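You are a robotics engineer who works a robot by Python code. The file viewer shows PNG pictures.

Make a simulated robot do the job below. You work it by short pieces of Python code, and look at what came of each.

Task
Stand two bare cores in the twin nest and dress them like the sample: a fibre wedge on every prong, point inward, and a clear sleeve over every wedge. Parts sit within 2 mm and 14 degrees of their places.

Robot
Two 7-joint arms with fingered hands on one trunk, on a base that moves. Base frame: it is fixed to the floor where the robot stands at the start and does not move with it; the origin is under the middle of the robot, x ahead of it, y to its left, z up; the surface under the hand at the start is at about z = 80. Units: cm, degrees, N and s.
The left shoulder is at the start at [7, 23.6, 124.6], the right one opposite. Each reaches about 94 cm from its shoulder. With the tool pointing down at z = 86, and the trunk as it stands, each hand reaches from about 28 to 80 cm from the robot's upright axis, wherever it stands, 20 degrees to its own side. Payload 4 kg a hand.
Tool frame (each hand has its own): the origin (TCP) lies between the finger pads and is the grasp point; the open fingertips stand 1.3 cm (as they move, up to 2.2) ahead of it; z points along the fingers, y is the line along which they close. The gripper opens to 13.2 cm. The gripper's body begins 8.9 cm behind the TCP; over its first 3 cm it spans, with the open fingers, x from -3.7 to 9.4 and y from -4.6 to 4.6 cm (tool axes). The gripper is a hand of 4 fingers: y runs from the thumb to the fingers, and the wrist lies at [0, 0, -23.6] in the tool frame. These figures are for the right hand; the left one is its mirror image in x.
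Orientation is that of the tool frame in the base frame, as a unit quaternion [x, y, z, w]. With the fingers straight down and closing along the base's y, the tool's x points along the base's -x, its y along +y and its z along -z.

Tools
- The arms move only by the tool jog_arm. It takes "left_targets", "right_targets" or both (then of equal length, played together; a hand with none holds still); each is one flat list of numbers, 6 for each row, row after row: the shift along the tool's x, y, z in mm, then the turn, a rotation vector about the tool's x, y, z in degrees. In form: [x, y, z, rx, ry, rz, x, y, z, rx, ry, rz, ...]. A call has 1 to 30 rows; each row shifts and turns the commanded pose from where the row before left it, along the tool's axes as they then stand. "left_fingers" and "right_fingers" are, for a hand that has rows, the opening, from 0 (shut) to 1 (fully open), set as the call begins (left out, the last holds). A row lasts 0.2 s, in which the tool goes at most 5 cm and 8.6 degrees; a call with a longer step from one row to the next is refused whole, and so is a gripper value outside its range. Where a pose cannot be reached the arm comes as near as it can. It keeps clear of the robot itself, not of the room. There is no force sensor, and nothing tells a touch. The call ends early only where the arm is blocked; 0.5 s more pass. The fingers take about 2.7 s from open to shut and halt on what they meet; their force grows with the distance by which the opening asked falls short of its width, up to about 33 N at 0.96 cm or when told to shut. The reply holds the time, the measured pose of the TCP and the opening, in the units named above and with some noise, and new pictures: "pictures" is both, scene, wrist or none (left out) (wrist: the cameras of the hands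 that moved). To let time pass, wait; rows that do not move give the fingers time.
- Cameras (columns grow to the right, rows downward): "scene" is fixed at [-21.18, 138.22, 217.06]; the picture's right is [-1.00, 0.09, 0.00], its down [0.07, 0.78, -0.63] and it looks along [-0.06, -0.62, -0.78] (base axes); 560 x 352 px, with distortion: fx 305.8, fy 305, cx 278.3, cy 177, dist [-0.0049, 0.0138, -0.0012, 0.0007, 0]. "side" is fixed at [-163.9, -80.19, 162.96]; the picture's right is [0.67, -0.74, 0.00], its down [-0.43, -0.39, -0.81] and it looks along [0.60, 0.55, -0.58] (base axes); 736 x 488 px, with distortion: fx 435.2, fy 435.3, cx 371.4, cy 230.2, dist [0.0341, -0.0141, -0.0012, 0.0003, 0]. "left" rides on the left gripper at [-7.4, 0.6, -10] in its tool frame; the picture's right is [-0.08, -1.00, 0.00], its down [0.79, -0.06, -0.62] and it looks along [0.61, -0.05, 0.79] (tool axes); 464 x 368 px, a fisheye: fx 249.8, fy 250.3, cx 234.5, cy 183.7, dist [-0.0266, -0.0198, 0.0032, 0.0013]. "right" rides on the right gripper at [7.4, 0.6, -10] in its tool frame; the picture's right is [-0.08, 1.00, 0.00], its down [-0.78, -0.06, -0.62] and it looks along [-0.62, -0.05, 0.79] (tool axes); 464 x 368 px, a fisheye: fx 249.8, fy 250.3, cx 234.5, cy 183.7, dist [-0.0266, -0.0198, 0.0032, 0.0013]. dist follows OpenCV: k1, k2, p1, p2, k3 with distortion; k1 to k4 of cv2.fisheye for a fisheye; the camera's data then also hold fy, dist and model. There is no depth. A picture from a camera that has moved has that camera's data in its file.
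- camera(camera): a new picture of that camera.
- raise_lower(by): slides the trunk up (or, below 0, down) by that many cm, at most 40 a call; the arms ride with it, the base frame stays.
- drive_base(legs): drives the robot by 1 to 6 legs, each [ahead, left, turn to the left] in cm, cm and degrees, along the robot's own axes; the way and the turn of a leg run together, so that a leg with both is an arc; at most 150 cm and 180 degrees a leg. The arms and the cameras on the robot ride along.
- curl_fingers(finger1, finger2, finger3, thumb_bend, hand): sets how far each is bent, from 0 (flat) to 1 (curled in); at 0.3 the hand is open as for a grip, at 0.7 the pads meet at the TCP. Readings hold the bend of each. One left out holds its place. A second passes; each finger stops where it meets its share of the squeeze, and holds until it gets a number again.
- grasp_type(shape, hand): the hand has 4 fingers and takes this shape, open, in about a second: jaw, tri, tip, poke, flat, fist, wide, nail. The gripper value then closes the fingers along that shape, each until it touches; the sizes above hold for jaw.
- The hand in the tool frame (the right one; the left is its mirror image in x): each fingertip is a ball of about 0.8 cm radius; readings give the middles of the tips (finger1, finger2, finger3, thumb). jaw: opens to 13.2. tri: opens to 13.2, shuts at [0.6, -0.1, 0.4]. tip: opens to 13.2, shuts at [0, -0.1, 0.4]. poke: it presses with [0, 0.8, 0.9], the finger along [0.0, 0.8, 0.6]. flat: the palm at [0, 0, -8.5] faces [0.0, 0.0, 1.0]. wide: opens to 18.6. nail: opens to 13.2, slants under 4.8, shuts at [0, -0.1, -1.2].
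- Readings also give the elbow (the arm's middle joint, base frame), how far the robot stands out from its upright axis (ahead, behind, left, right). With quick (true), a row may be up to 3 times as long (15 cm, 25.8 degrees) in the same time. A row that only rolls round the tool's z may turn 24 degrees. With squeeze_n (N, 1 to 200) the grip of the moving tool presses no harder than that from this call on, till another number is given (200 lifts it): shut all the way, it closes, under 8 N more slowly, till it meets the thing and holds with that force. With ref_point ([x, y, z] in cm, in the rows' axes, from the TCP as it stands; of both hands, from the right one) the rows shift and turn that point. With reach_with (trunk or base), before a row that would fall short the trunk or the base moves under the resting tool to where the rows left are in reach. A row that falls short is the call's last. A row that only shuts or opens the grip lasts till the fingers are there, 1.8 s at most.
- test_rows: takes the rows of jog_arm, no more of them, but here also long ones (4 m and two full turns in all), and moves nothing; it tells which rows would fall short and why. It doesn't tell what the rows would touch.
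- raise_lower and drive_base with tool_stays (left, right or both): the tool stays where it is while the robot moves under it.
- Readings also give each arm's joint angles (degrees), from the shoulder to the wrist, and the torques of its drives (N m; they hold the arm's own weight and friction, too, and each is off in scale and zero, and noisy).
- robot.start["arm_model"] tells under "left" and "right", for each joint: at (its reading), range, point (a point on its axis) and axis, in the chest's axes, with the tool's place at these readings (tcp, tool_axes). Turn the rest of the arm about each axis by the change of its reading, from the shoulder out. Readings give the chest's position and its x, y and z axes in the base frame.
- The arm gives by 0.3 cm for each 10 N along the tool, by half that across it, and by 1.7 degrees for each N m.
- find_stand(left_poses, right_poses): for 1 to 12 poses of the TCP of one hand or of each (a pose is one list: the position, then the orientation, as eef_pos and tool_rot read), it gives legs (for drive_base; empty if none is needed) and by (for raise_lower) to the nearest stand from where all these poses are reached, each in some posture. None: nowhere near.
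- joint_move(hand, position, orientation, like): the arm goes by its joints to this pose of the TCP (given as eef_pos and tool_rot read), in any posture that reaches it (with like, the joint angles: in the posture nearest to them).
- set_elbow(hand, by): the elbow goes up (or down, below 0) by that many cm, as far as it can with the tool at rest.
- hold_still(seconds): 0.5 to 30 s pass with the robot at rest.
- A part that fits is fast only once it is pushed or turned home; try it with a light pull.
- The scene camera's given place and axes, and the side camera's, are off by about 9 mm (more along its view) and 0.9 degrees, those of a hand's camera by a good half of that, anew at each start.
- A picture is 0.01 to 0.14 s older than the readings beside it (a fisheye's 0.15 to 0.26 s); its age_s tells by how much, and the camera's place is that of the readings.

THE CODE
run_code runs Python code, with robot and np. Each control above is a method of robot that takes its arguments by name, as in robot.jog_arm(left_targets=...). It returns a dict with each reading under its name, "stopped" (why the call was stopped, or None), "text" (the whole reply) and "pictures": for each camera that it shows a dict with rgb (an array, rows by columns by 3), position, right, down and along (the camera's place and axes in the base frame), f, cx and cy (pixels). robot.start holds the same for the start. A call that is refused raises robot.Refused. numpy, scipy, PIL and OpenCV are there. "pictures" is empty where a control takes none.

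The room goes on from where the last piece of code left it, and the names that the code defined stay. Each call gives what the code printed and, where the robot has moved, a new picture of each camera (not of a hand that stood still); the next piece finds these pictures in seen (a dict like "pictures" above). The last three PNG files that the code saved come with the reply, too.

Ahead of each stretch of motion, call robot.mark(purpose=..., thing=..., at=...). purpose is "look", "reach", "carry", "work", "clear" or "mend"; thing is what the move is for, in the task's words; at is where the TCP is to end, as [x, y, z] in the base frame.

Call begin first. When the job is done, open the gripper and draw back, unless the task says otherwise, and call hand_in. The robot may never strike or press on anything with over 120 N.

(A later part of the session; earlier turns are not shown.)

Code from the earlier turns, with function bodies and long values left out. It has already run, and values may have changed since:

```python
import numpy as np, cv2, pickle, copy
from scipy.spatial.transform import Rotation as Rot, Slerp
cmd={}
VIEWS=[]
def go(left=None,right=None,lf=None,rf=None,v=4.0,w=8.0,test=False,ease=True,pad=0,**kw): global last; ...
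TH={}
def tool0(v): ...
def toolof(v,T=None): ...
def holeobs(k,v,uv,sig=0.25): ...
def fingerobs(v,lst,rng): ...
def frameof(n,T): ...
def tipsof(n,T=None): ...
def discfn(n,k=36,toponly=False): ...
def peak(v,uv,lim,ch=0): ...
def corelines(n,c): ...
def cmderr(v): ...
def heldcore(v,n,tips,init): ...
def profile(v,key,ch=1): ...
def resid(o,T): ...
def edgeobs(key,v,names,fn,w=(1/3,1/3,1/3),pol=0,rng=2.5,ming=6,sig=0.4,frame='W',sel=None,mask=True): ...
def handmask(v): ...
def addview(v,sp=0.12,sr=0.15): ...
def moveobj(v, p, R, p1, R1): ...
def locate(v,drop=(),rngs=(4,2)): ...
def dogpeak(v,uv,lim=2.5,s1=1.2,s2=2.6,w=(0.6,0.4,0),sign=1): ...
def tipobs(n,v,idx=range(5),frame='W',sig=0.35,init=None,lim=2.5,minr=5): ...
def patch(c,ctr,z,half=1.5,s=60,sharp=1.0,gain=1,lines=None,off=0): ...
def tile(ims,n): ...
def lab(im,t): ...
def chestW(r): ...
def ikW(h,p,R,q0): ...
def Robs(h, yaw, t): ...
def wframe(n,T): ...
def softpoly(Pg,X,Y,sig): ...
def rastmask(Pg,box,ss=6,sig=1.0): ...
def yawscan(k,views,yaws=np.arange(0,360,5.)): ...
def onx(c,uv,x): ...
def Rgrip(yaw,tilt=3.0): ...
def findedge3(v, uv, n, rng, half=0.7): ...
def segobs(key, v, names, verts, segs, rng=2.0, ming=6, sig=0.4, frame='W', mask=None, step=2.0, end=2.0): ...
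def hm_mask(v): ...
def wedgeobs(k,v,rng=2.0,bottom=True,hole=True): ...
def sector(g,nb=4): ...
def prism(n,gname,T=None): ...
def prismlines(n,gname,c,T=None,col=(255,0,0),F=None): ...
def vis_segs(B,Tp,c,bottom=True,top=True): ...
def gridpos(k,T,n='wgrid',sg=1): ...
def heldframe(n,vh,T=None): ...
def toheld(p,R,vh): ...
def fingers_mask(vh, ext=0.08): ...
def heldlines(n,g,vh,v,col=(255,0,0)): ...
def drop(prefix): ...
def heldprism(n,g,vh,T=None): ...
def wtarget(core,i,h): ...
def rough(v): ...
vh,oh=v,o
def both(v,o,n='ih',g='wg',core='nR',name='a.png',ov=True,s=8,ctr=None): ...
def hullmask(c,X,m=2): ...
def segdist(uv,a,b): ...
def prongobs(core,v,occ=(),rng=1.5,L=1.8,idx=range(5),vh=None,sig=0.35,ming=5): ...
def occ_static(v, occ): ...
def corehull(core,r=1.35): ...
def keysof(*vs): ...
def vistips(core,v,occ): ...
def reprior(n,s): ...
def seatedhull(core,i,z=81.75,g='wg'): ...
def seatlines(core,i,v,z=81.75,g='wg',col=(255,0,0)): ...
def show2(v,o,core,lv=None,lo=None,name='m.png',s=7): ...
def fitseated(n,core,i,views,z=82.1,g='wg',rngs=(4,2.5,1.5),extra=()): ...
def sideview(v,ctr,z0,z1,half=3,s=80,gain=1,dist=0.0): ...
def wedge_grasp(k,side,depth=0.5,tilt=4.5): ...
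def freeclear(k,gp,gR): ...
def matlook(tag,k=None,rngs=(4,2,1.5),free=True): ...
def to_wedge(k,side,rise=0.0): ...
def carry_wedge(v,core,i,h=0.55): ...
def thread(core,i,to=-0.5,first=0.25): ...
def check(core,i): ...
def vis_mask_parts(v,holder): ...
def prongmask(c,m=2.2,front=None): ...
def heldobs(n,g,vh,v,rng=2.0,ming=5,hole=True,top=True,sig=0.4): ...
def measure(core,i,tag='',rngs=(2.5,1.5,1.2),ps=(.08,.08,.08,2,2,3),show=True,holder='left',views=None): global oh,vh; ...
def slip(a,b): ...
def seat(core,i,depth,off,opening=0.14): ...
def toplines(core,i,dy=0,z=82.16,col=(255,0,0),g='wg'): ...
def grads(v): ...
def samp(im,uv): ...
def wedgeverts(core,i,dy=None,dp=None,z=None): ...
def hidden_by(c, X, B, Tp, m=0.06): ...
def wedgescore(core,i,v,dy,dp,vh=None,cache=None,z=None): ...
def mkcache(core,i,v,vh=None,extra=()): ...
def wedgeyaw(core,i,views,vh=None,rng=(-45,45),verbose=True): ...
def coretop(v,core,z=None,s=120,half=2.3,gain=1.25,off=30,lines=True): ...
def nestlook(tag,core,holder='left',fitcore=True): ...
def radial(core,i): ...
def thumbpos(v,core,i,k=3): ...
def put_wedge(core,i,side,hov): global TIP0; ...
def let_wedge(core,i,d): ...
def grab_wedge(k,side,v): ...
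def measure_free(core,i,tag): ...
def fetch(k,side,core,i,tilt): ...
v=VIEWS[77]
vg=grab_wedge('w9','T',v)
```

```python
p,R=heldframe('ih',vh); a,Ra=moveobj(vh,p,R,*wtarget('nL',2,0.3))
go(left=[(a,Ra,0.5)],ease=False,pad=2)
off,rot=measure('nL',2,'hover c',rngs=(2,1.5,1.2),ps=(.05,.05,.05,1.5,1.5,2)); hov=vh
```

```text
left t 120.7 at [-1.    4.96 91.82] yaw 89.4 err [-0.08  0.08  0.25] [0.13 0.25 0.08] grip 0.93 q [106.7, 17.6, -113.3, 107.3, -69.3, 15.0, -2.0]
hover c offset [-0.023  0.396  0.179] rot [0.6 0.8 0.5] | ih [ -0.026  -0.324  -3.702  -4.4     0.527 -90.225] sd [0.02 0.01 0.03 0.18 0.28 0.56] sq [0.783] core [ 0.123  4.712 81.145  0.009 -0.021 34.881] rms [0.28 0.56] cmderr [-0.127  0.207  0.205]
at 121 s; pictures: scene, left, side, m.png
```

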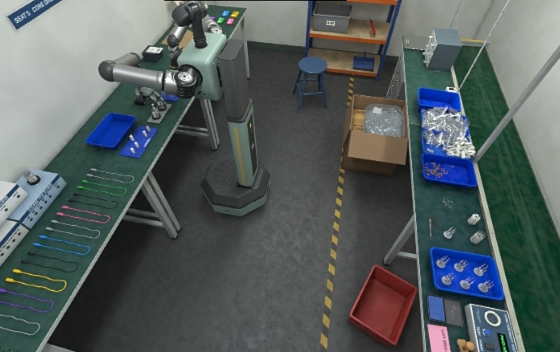

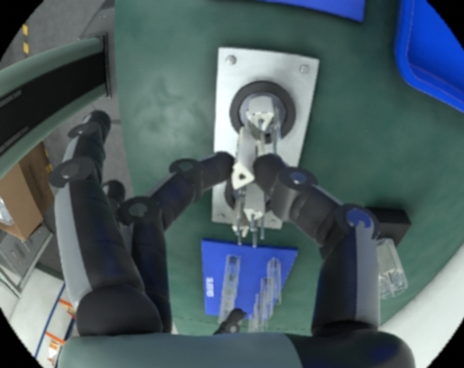

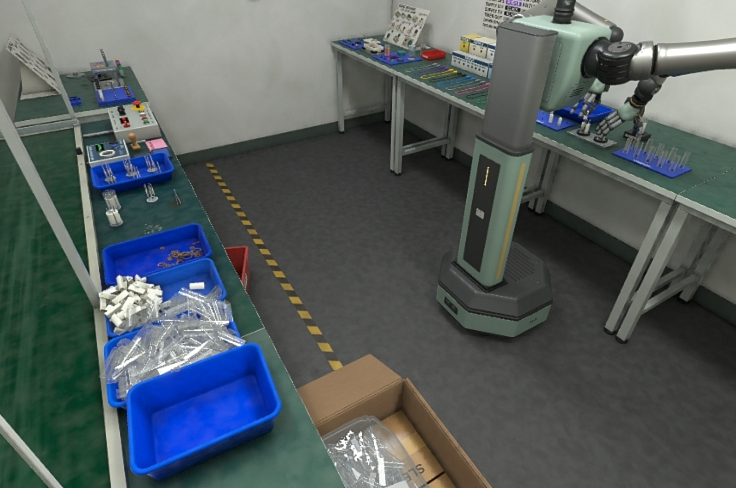

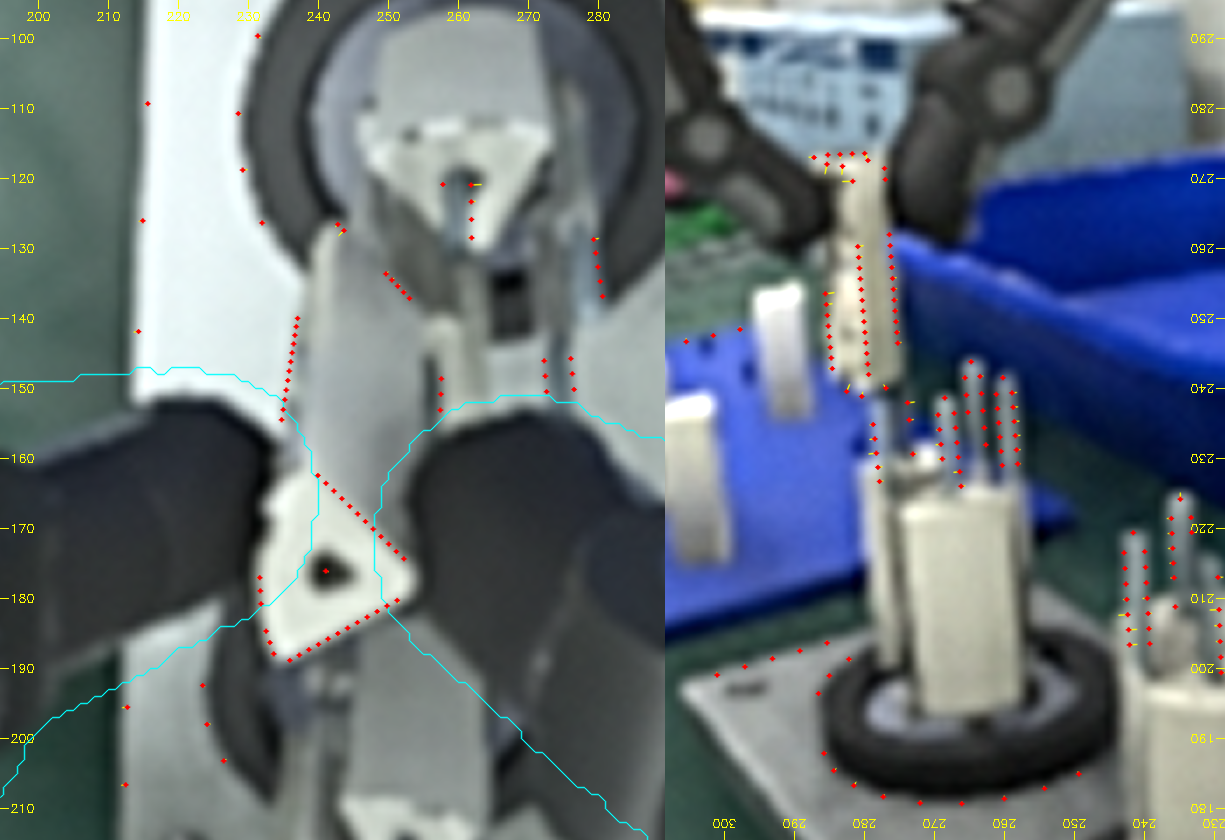

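```python
robot.hold_still(seconds=0.5)
off,rot=measure('nL',2,'hover d',rngs=(2,1.5,1.2),ps=(.05,.05,.05,1.5,1.5,2)); hov=vh
for vv in VIEWS[-8:]:
    print(vv['id'],vv['tag'],tool0(vv)[0],toolof(vv)[0],Rot.from_matrix(toolof(vv)[1]@tool0(vv)[1].T).as_rotvec(degrees=True))
```

```text
hover d offset [-0.052  0.39   0.153] rot [ 1.1  1.  -0. ] | ih [ -0.029  -0.318  -3.743  -4.22    0.075 -90.547] sd [0.02 0.01 0.03 0.18 0.28 0.56] sq [0.778] core [ 0.13   4.718 81.144 -0.002 -0.014 35.029] rms [0.29 0.55] cmderr [-0.136  0.203  0.22 ]
79 hover [-0.931  4.539 92.362] [-1.089  4.355 92.473] [ 0.116 -0.106  0.059]
80 obs hover [ -6.312 -14.006  90.021] [ -6.387 -14.033  90.055] [0.054 0.015 0.098]
81 hover b [-0.931  4.539 92.362] [-1.07   4.361 92.465] [ 0.099 -0.029  0.062]
82 obs hover b [ -6.312 -14.006  90.021] [ -6.387 -14.036  90.064] [0.044 0.032 0.093]
83 hover c [-1.026  5.064 91.9  ] [-1.041  5.083 91.774] [-0.031 -0.032  0.11 ]
84 obs hover c [ -6.306 -13.993  90.02 ] [ -6.393 -14.046  90.077] [0.037 0.045 0.06 ]
85 hover d [-1.029  5.063 91.899] [-1.05   5.079 91.788] [0.016 0.019 0.123]
86 obs hover d [ -6.306 -13.993  90.02 ] [ -6.405 -14.044  90.083] [0.037 0.046 0.062]
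at 121 s; pictures: scene, side, m.png
```

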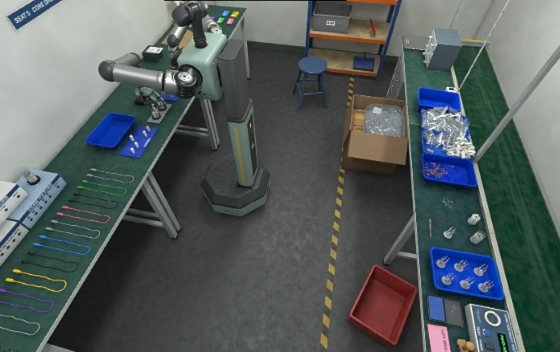

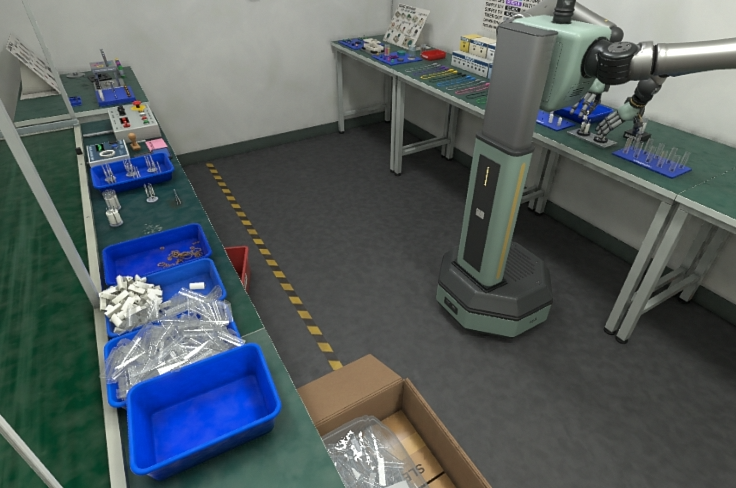

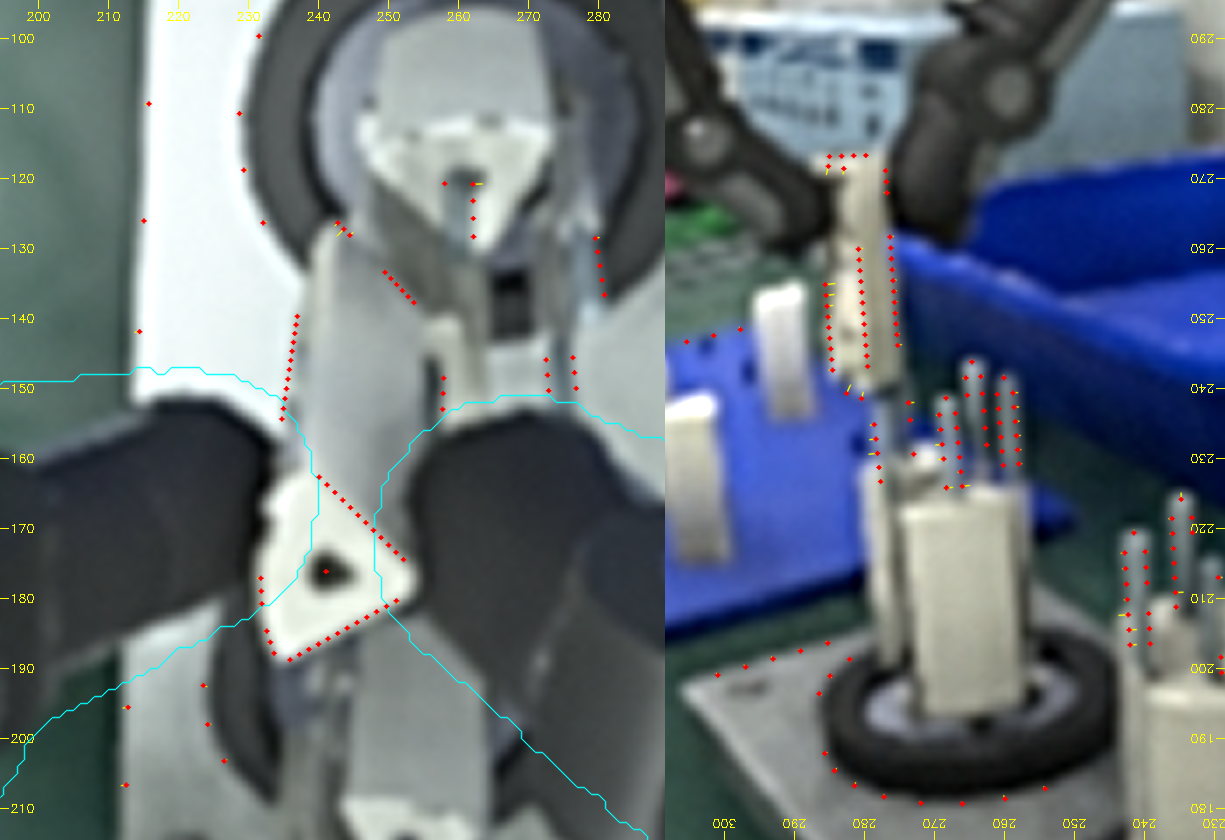

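```python
TH['ih'][:]=[-0.022,-0.335,-3.67,-4.6,0.6,-90.6]
p,R=heldframe('ih',vh); a,Ra=moveobj(vh,p,R,*wtarget('nL',2,0.3)); print(a-cmd['left'][0])
go(left=[(a,Ra,0.5)],ease=False,pad=3)
off,rot=measure('nL',2,'hover e',rngs=(1.5,1.2),ps=(.04,.04,.04,1.0,1.0,2)); hov=vh
```

```text
[-0.009 -0.358  0.075]
left t 122.1 at [-1.    4.79 91.75] yaw 89.5 err [-0.08  0.27  0.11] [ 0.29 -0.13  0.14] grip 0.93 q [106.7, 17.8, -112.9, 108.1, -68.9, 13.8, -1.2]
hover e offset [-0.015  0.069  0.175] rot [ 0.2 -0.3 -0.7] | ih [ -0.028  -0.33   -3.71   -4.497   0.373 -91.178] sd [0.02 0.01 0.02 0.17 0.27 0.59] sq [0.786] core [ 0.124  4.698 81.145  0.015 -0.006 35.127] rms [0.3  0.63] cmderr [-0.176  0.256  0.136]
at 122 s; pictures: scene, side, m.png
```

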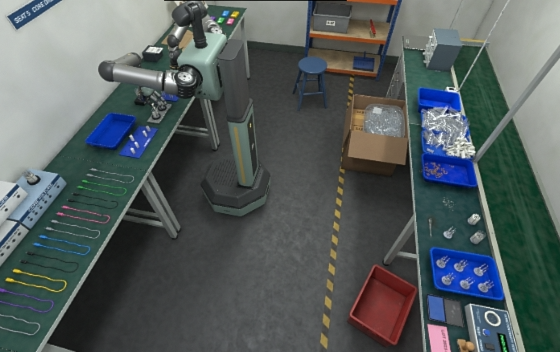

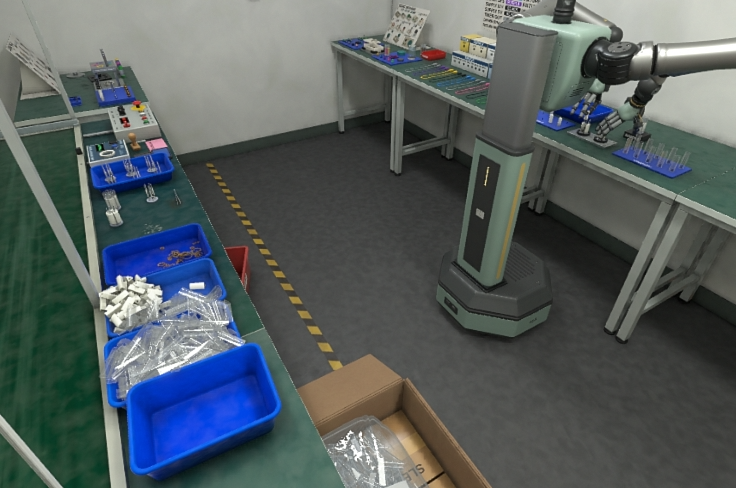

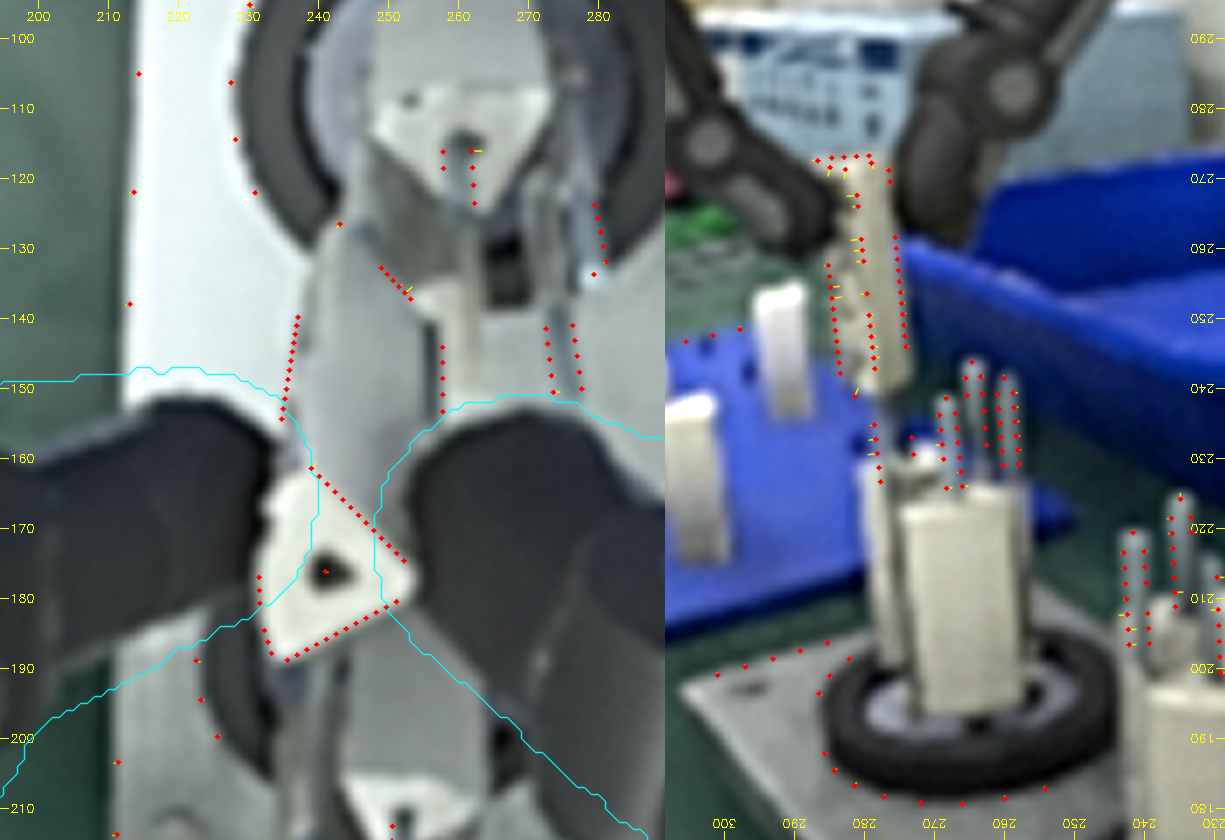

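```python
TH['nL'][5]=34.6
thread.__defaults__=(-0.5,0.17)
d=put_wedge('nL',2,'T',hov)
thread.__defaults__=(-0.5,0.25)
```

```text
left t 123.0 at [-1.04  4.77 90.91] yaw 89.5 err [-0.16  0.29 -0.06] [-0.02  0.2   0.  ] grip 0.93 q [105.7, 17.8, -113.3, 107.4, -68.2, 13.5, -2.0]
in nL2 offset [-0.117 -0.019 -0.608] rot [0.  0.6 0.8] | ih [ -0.023  -0.317  -3.702  -4.315   0.499 -90.177] sd [0.02 0.01 0.02 0.17 0.26 0.51] sq [0.777] core [ 0.126  4.708 81.144 -0.003 -0.016 34.61 ] rms [0.33 0.59] cmderr [-0.256  0.233  0.017]
   against the free prong [-0.114 -0.007 -0.61 ] radial 0.11 tangential 0.01 prong moved [ 0.    0.01 -0.  ]
slip [0.1 0. ]
left t 124.3 at [-0.96  4.77 89.38] yaw 89.4 err [-0.17  0.29 -0.15] [ 0.    0.04 -0.09] grip 0.93 q [104.6, 17.1, -115.2, 106.7, -66.3, 12.2, -2.1]
deep nL2 offset [-0.041 -0.036 -2.099] rot [-0.3  0.6 -0.6] | ih [ -0.009  -0.309  -3.688  -4.162   0.383 -91.32 ] sd [0.02 0.01 0.03 0.2  0.39 0.57] sq [0.77] core [ 0.121  4.7   81.147 -0.001 -0.002 34.804] rms [0.32 0.63] cmderr [-0.273  0.212 -0.046]
   against the free prong [-0.032 -0.032 -2.098] radial 0.03 tangential 0.03 prong moved [-0. -0.  0.]
slip [-0.1  0. ]
at 124 s; pictures: scene, left, side, m.png
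```

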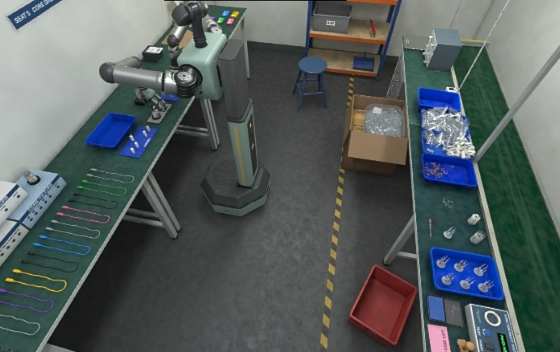

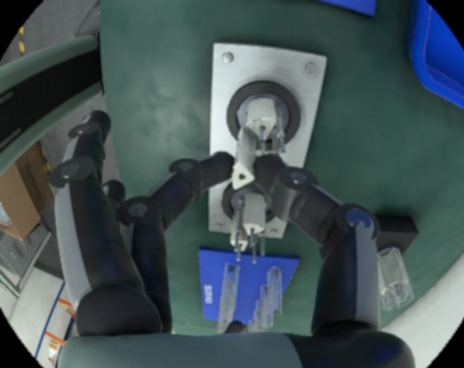

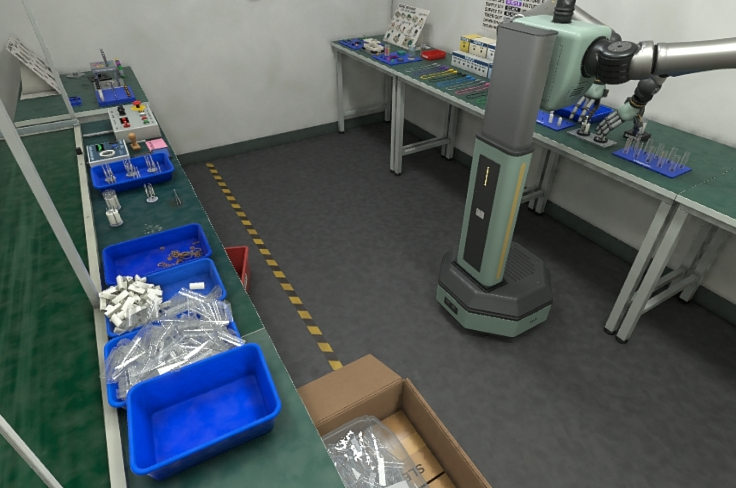

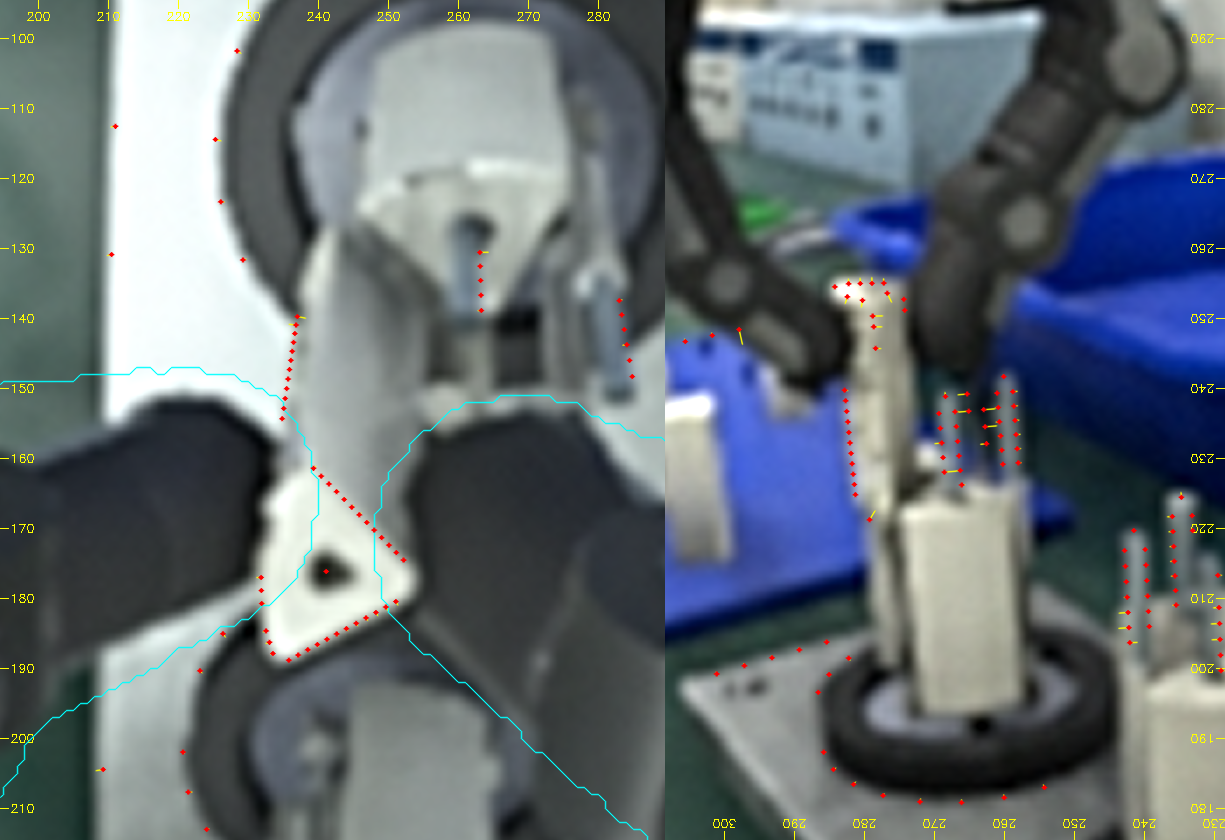

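```python
v,o=let_wedge('nL',2,d*0.8)
```

```text
left t 125.8 at [-0.96  4.77 89.4 ] yaw 89.4 err [-0.17  0.29 -0.13] [ 0.    0.04 -0.09] grip 1.92 q [104.6, 17.1, -115.2, 106.7, -66.3, 12.2, -2.1]
left t 126.9 at [-1.12  4.73 91.01] yaw 89.4 err [-0.12  0.25 -0.22] [ 0.    0.04 -0.09] grip 1.93 q [106.1, 17.6, -114.0, 107.7, -67.5, 13.7, -1.5]
up nL2 [ 0.146  4.727 81.146  0.003  0.    34.946] cmderr [-0.209  0.192 -0.128]
nL 2 turn -1.6 shift [ 0.02 -0.02] score 28.5 next 23.1
nL 1 turn -0.8 shift [ 0.07 -0.06] score 29.7 next 25.9
nL 3 turn -6.9 shift [ 0.   -0.01] score 18.7 next 16.8
at 127 s; pictures: scene, left, side, c.png
```

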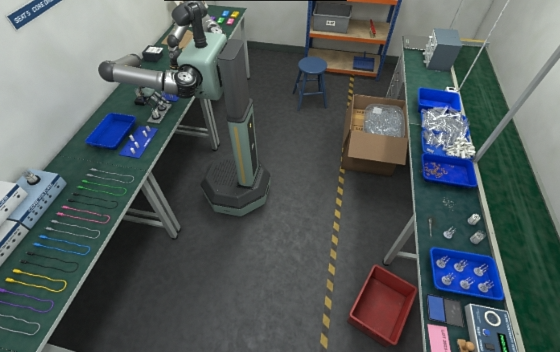

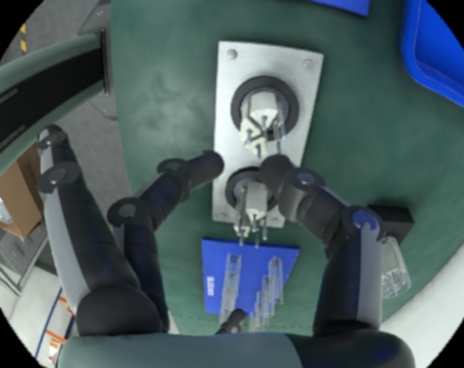

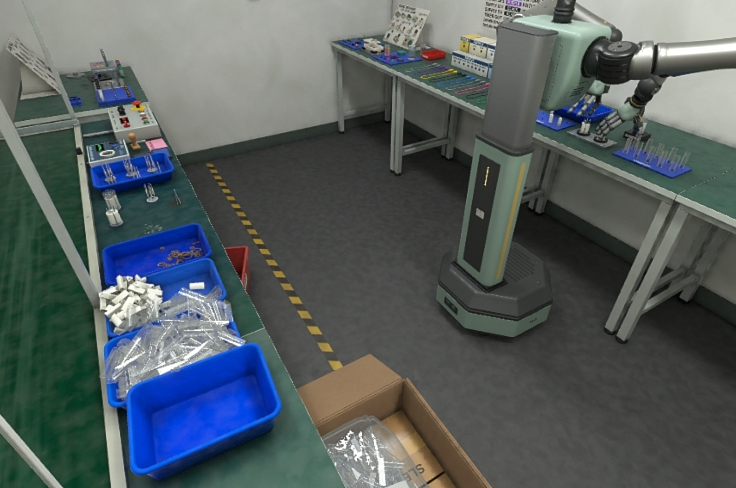

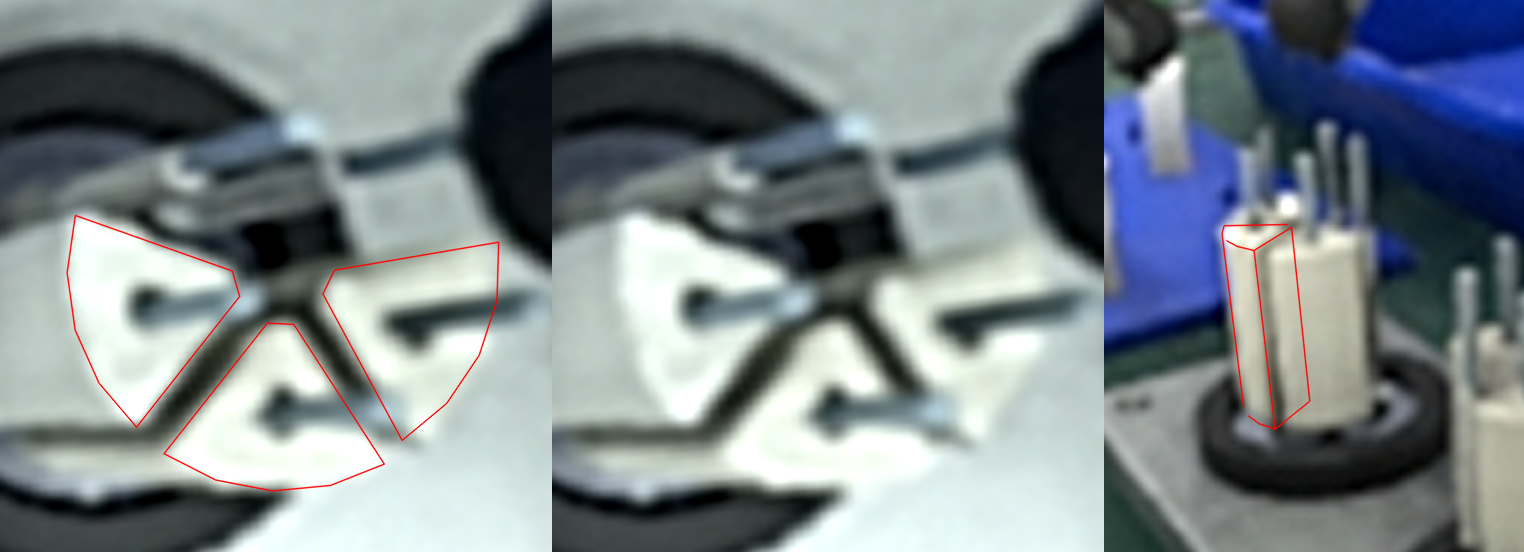

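```python
_go=go
def go(left=None,right=None,**kw):
    dist=0
    for h,l in(('left',left),('right',right)):
        if l: dist=max(dist,np.linalg.norm(np.asarray(l[-1][0])-cmd[h][0]))
    r=_go(left=left,right=right,**kw)
    if dist>6 and kw.get('pad',0)>=1 and not kw.get('test'): robot.hold_still(seconds=0.5)
    return r
TH['nL'][5]=34.5
for tilt in (3,5): gp,gR,psi=wedge_grasp('w4','F',0.5,tilt); print(tilt,psi,freeclear('w4',gp,gR))
off,rot=fetch('w4','F','nL',4,5.0); hov=vh
```

```text
3 108.94008625071632 (np.float64(6.12), 'w3')
5 108.94008625071632 (np.float64(6.12), 'w3')
w4 psi 109 spare finger clearance (np.float64(6.12), 'w3')
left t 130.1 at [-1.14 37.41 87.36] yaw 108.9 err [-0.22 -0.06 -0.11] [-0.05 -0.16  0.  ] grip 2.66 q [111.3, 62.5, -129.7, 107.9, -69.7, 7.3, -28.4]
[ -0.982  37.684 198.971]
psi 109.0 e [-0.334  0.012 -0.06 ] [ 0.105 -0.086 -0.005]
left t 131.6 at [-0.87 37.73 84.66] yaw 108.9 err [-0.03  0.15 -0.  ] [ 0.01 -0.09 -0.03] grip 2.66 q [106.7, 61.7, -128.7, 105.4, -67.3, 5.7, -29.6]
left t 133.1 at [-0.88 37.72 84.68] yaw 108.9 err [-0.04  0.15  0.02] [ 0.01 -0.09 -0.03] grip 1.25 q [106.7, 61.8, -128.7, 105.4, -67.3, 5.7, -29.6]
tips [[-2.28, 9.01, -0.27], [-0.01, 1.18, 0.37], [2.31, 8.82, -0.1], [-0.02, -1.44, 0.37]]
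expected in hand [-0.021 -0.441 -3.922 -4.984  0.1   90.016]
ih [-0.123 -0.407 -3.911 -5.542  0.744 91.76 ] [0.857]
left t 137.1 at [ 1.    4.09 92.38] yaw 50.9 err [-0.28  0.16  0.08] [-0.08 -0.26  0.13] grip 1.25 q [110.1, 11.6, -117.4, 102.3, -67.6, 18.1, -40.6]
yaw 50.787335915353765
hover nL4 offset [-0.007  0.166  0.834] rot [ 0.4  0.3 -0.2] | ih [-0.009 -0.361 -3.699 -5.116  0.652 91.57 ] sd [0.02 0.01 0.03 0.18 0.3  0.61] sq [0.821] core [ 0.112  4.65  81.144  0.06  -0.016 34.686] rms [0.25 0.51] cmderr [-0.286  0.152  0.124]
at 138 s; pictures: scene, left, side, g.png, m.png
```

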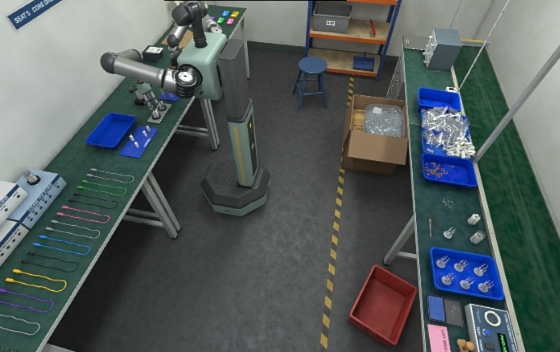

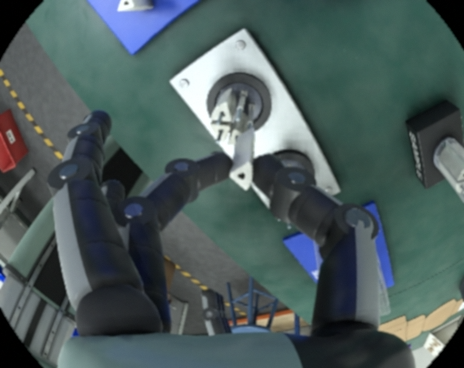

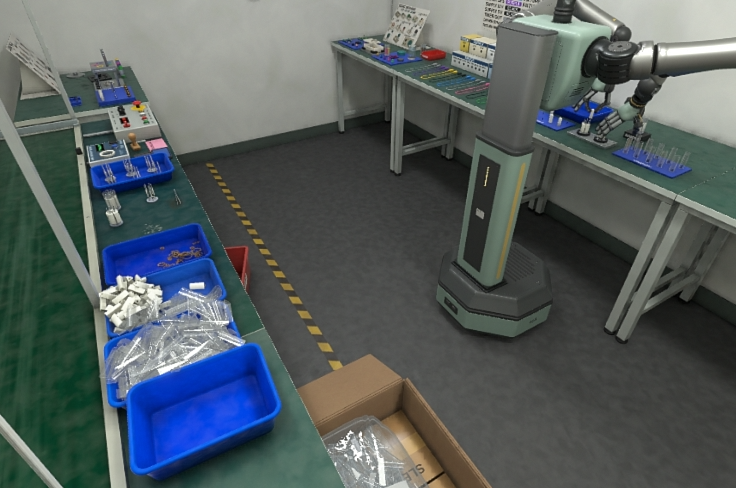

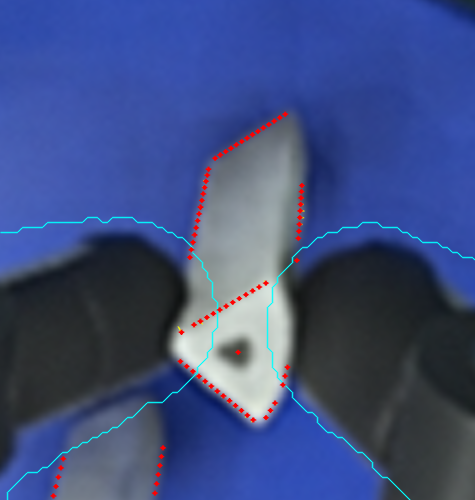

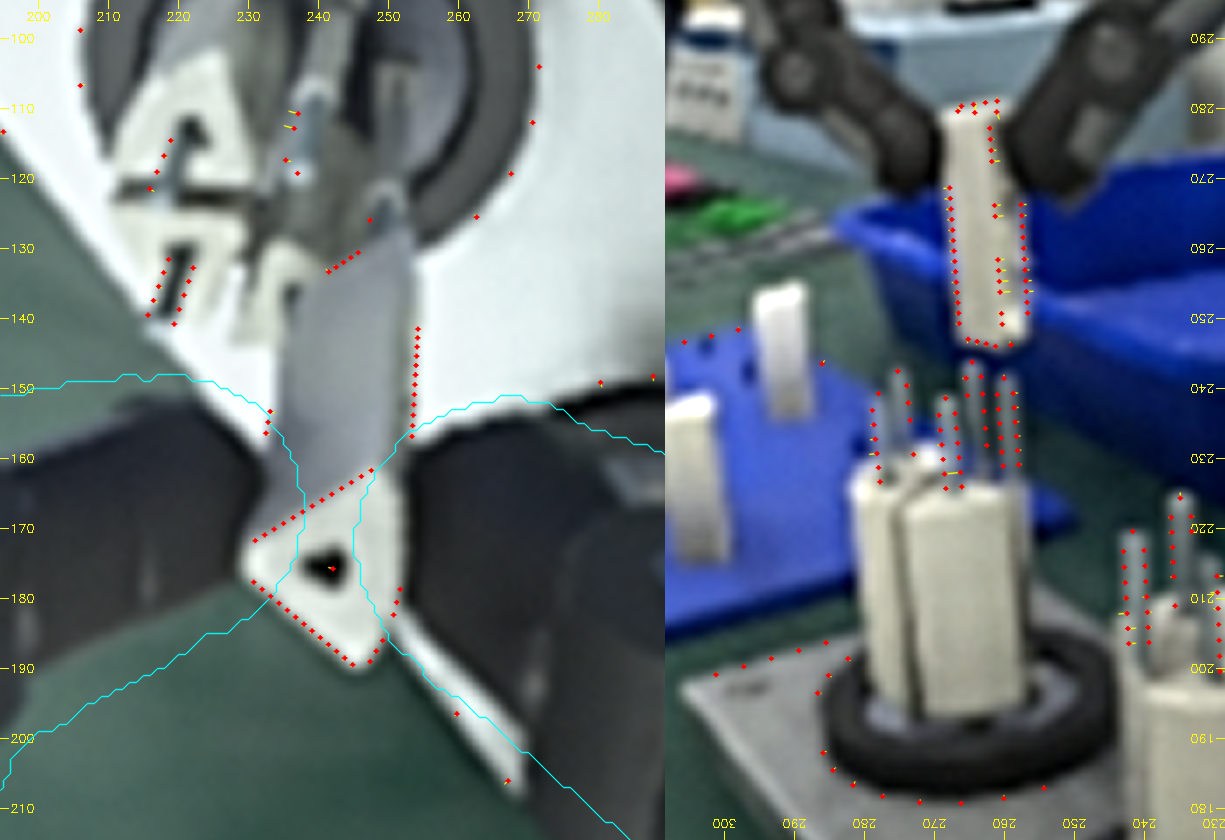

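```python
TH['nL'][:]=[0.125,4.70,81.146,0,0,34.5]
off,rot=measure('nL',4,'hover b',rngs=(1.5,1.2),ps=(.06,.06,.06,1.5,1.5,2)); hov=vh
```

```text
hover b offset [-0.002  0.173  0.836] rot [ 0.4  0.3 -0. ] | ih [-0.007 -0.359 -3.695 -5.099  0.65  91.674] sd [0.02 0.01 0.03 0.18 0.29 0.58] sq [0.816] core [ 0.107  4.643 81.144  0.044 -0.006 34.569] rms [0.24 0.52] cmderr [-0.287  0.149  0.122]
at 138 s; pictures: m.png
```

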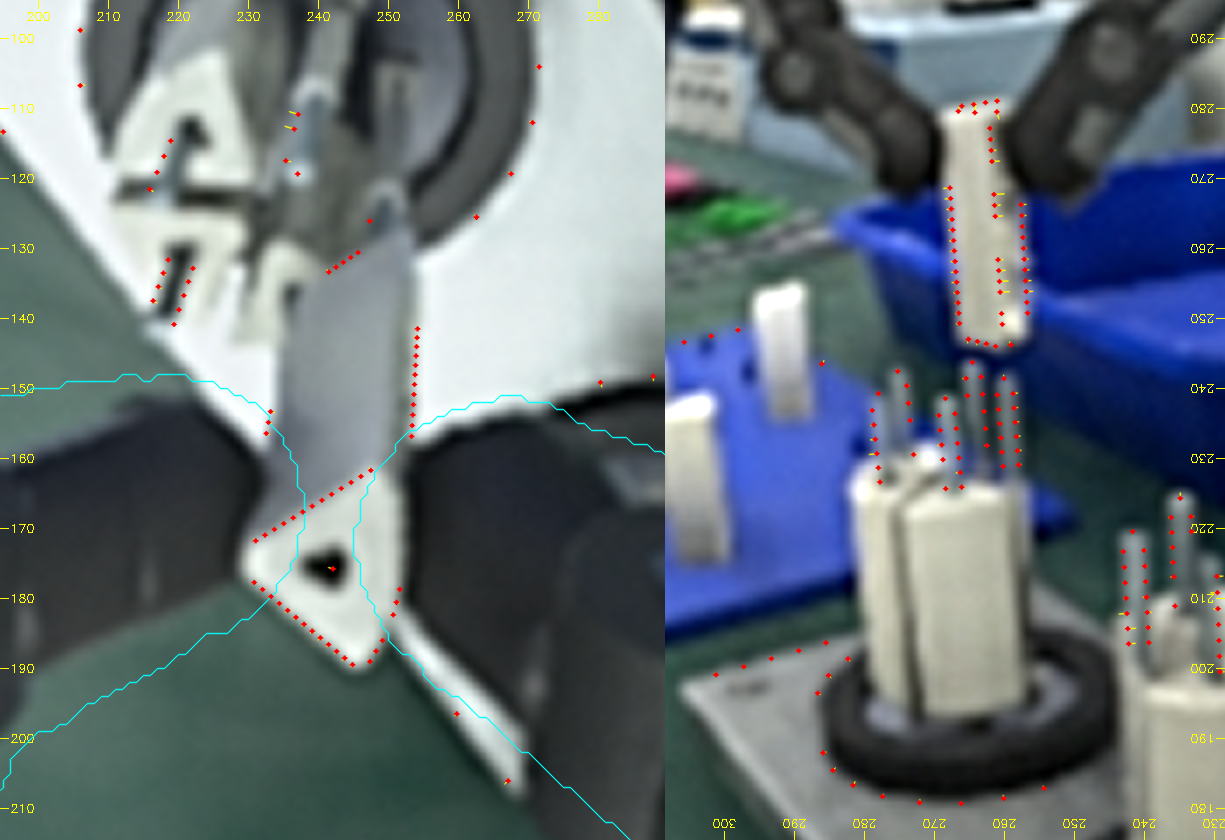

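```python
TH['nL'][:2]=[0.117,4.675]
d=put_wedge('nL',4,'F',hov)
```

```text
left t 138.9 at [ 1.12  3.91 90.95] yaw 51.0 err [-0.15  0.1  -0.02] [0.4  0.14 0.15] grip 1.25 q [108.4, 10.9, -118.1, 101.3, -66.8, 16.7, -40.8]
in nL4 offset [ 0.096 -0.021 -0.687] rot [ 0.3  0.4 -0.2] | ih [-0.018 -0.36  -3.693 -5.037  0.809 91.999] sd [0.02 0.01 0.02 0.18 0.26 0.5 ] sq [0.819] core [ 0.082  4.649 81.145  0.028 -0.014 35.125] rms [0.27 0.42] cmderr [-0.198  0.1   -0.066]
   against the free prong [ 0.069 -0.037 -0.687] radial 0.08 tangential 0.01 prong moved [-0.03 -0.01  0.  ]
slip [-0.1  0.1]
left t 140.2 at [ 0.81  4.1  89.37] yaw 50.9 err [-0.4   0.26 -0.04] [0.3  0.07 0.12] grip 1.25 q [106.9, 11.0, -118.9, 101.4, -65.9, 15.0, -40.7]
deep nL4 offset [-0.172  0.176 -2.201] rot [-0.1  0.1  0. ] | ih [-0.02  -0.379 -3.701 -5.531  0.815 92.225] sd [0.02 0.01 0.02 0.24 0.31 0.58] sq [0.819] core [ 0.086  4.629 81.147  0.038 -0.008 35.052] rms [0.53 0.6 ] cmderr [-0.414  0.259 -0.005]
   against the free prong [-0.195  0.14  -2.198] radial -0.24 tangential -0.01 prong moved [-0.02 -0.04  0.  ]
slip [-0.4  0.1]
at 140 s; pictures: scene, left, side, m.png
```

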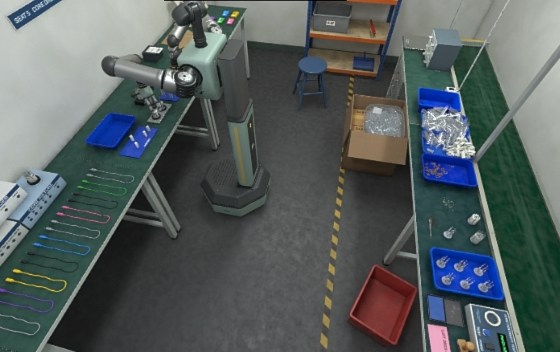

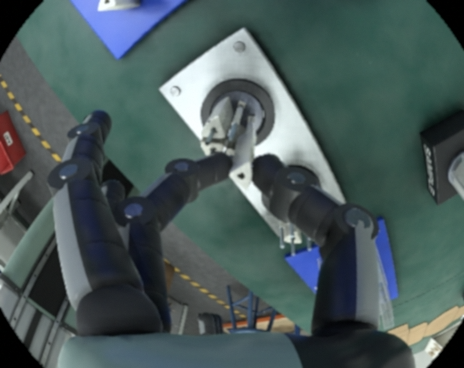

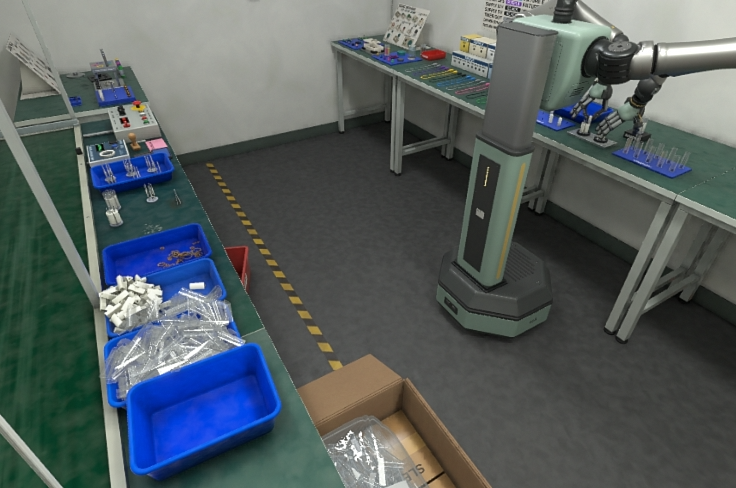

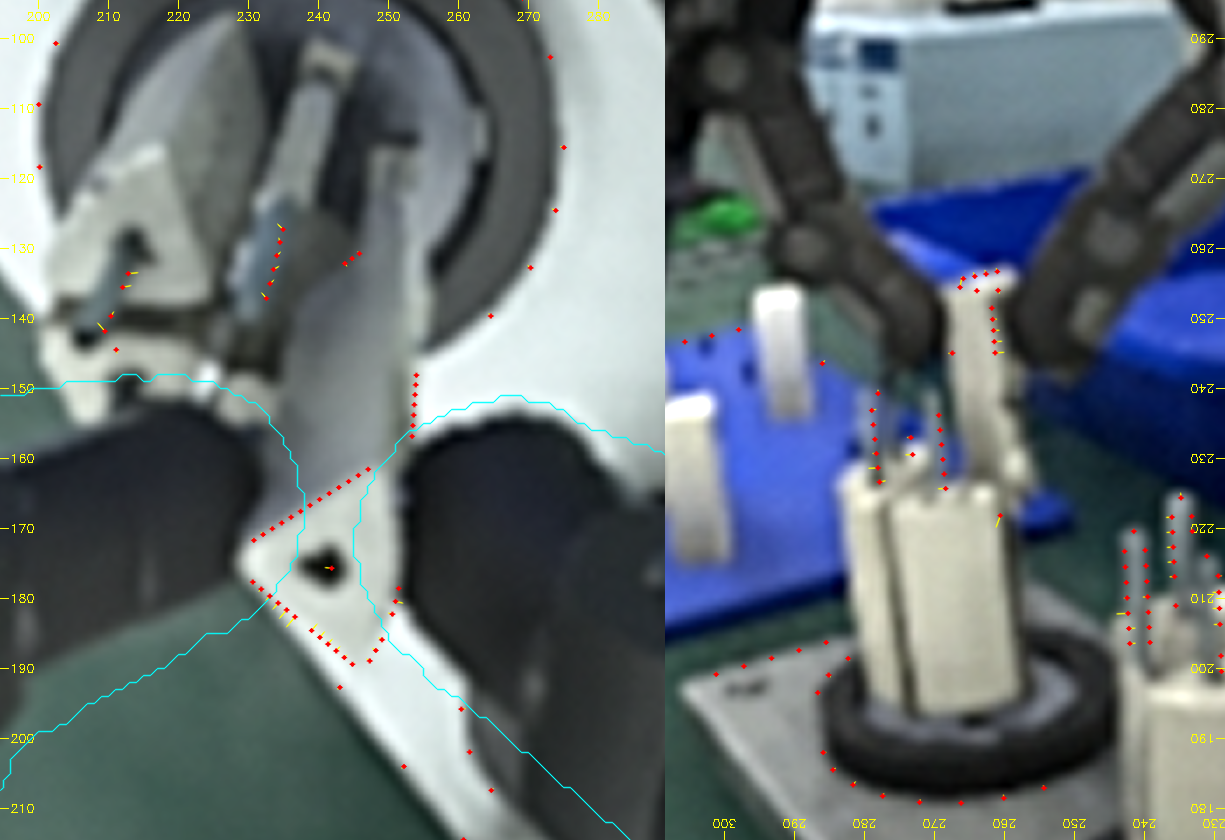

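```python
p0,R0=cmd['left']; go(left=[(p0+np.r_[0.16,-0.115,0],R0,0.3)],ease=False,pad=3)
TH['nL'][:]=[0.11,4.67,81.146,0,0,34.6]
d=measure_free('nL',4,'deep b'); print(slip(hov,vh))
```

```text
left t 141.1 at [ 1.18  4.14 89.32] yaw 50.9 err [-0.2   0.41 -0.09] [0.33 0.23 0.12] grip 1.25 q [106.8, 10.6, -119.0, 100.6, -66.0, 15.2, -41.1]
deep b offset [ 0.077  0.016 -2.29 ] rot [-0.2  0.4  1.7] | ih [-0.034 -0.393 -3.714 -5.382  1.181 92.401] sd [0.02 0.01 0.02 0.2  0.29 0.57] sq [0.779] core [ 0.087  4.647 81.145  0.013 -0.026 33.544] rms [0.32 0.57] cmderr [-0.349  0.228 -0.081]
   against the free prong [ 0.04  -0.02  -2.288] radial 0.04 tangential 0.01 prong moved [-0.04 -0.04  0.  ]
[-0.4  0.1]
at 141 s; pictures: scene, side, m.png
```

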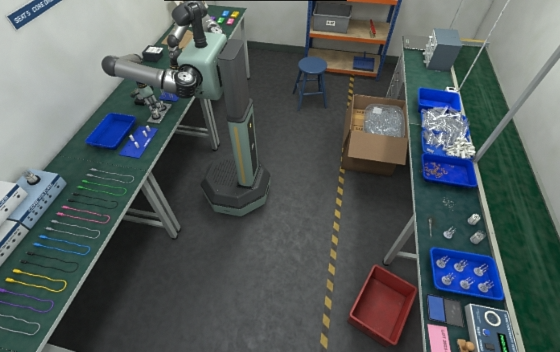

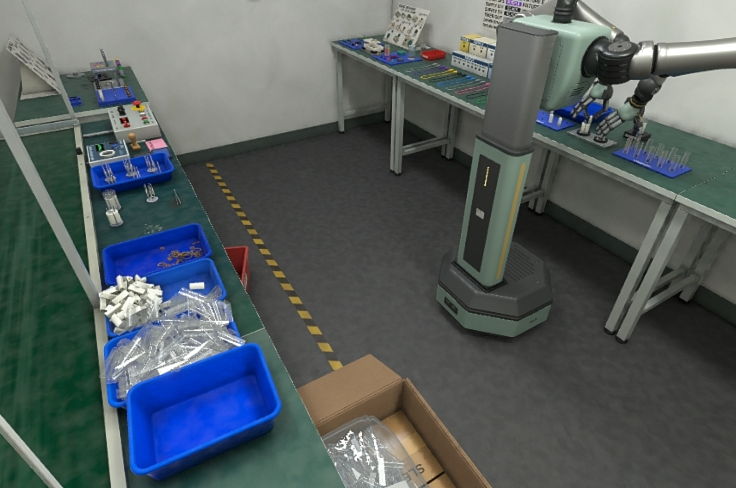

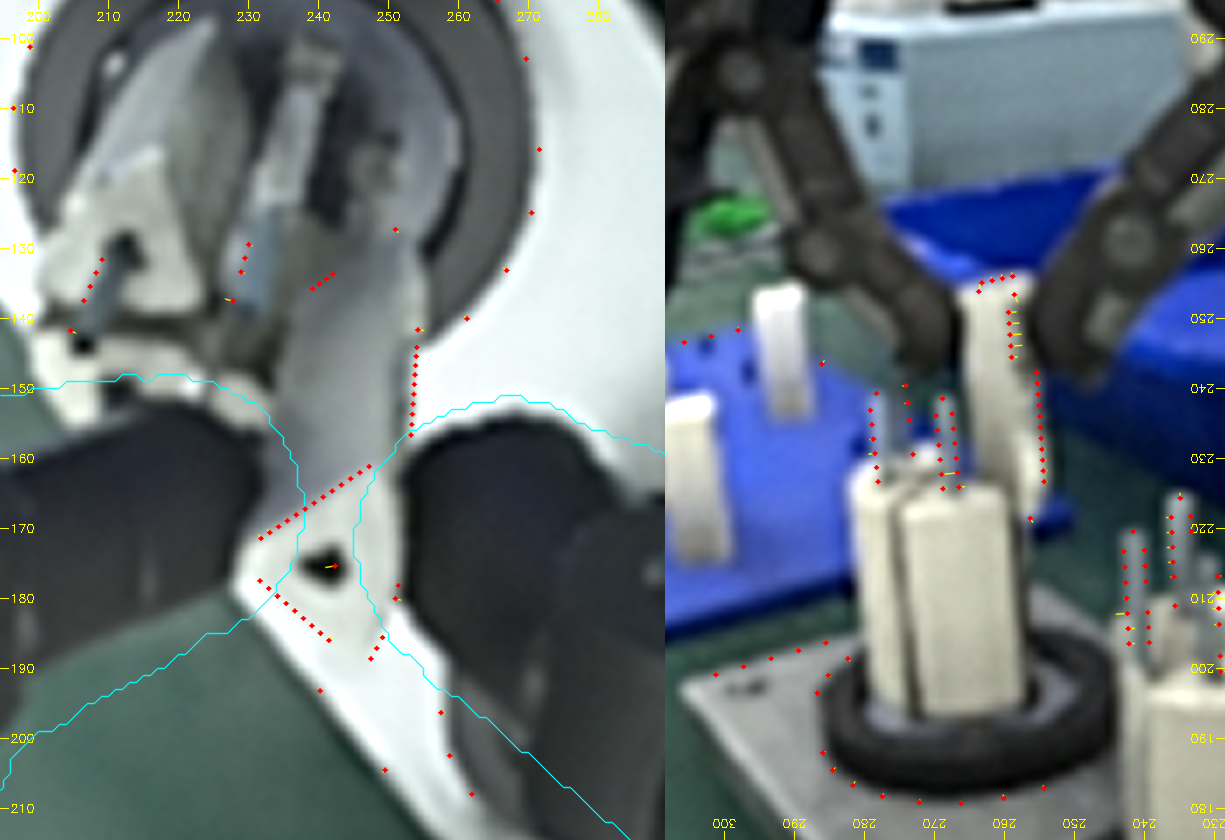

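```python
TH['nL'][5]=34.5
v,o=let_wedge('nL',4,d*0.8)
```

```text
left t 142.4 at [ 1.19  4.13 89.33] yaw 50.9 err [-0.19  0.41 -0.08] [0.3  0.07 0.12] grip 1.87 q [106.8, 10.6, -119.0, 100.6, -66.0, 15.2, -41.0]
left t 143.4 at [ 1.36  3.82 91.15] yaw 50.9 err [-0.17  0.21  0.04] [0.3  0.07 0.12] grip 1.71 q [108.4, 10.8, -117.9, 100.7, -67.1, 17.0, -41.2]
up nL4 [ 0.103  4.628 81.148  0.004 -0.    34.742] cmderr [-0.237  0.155 -0.004]
nL 4 turn 6.0 shift [-0.01 -0.01] score 26.4 next 22.1
nL 1 turn 2.0 shift [ 0.1  -0.03] score 25.5 next 22.7
nL 3 turn 6.1 shift [-0.03  0.06] score 17.2 next 15.5
nL 2 turn -2.5 shift [0.02 0.02] score 20.5 next 17.9
at 143 s; pictures: scene, left, side, c.png
```

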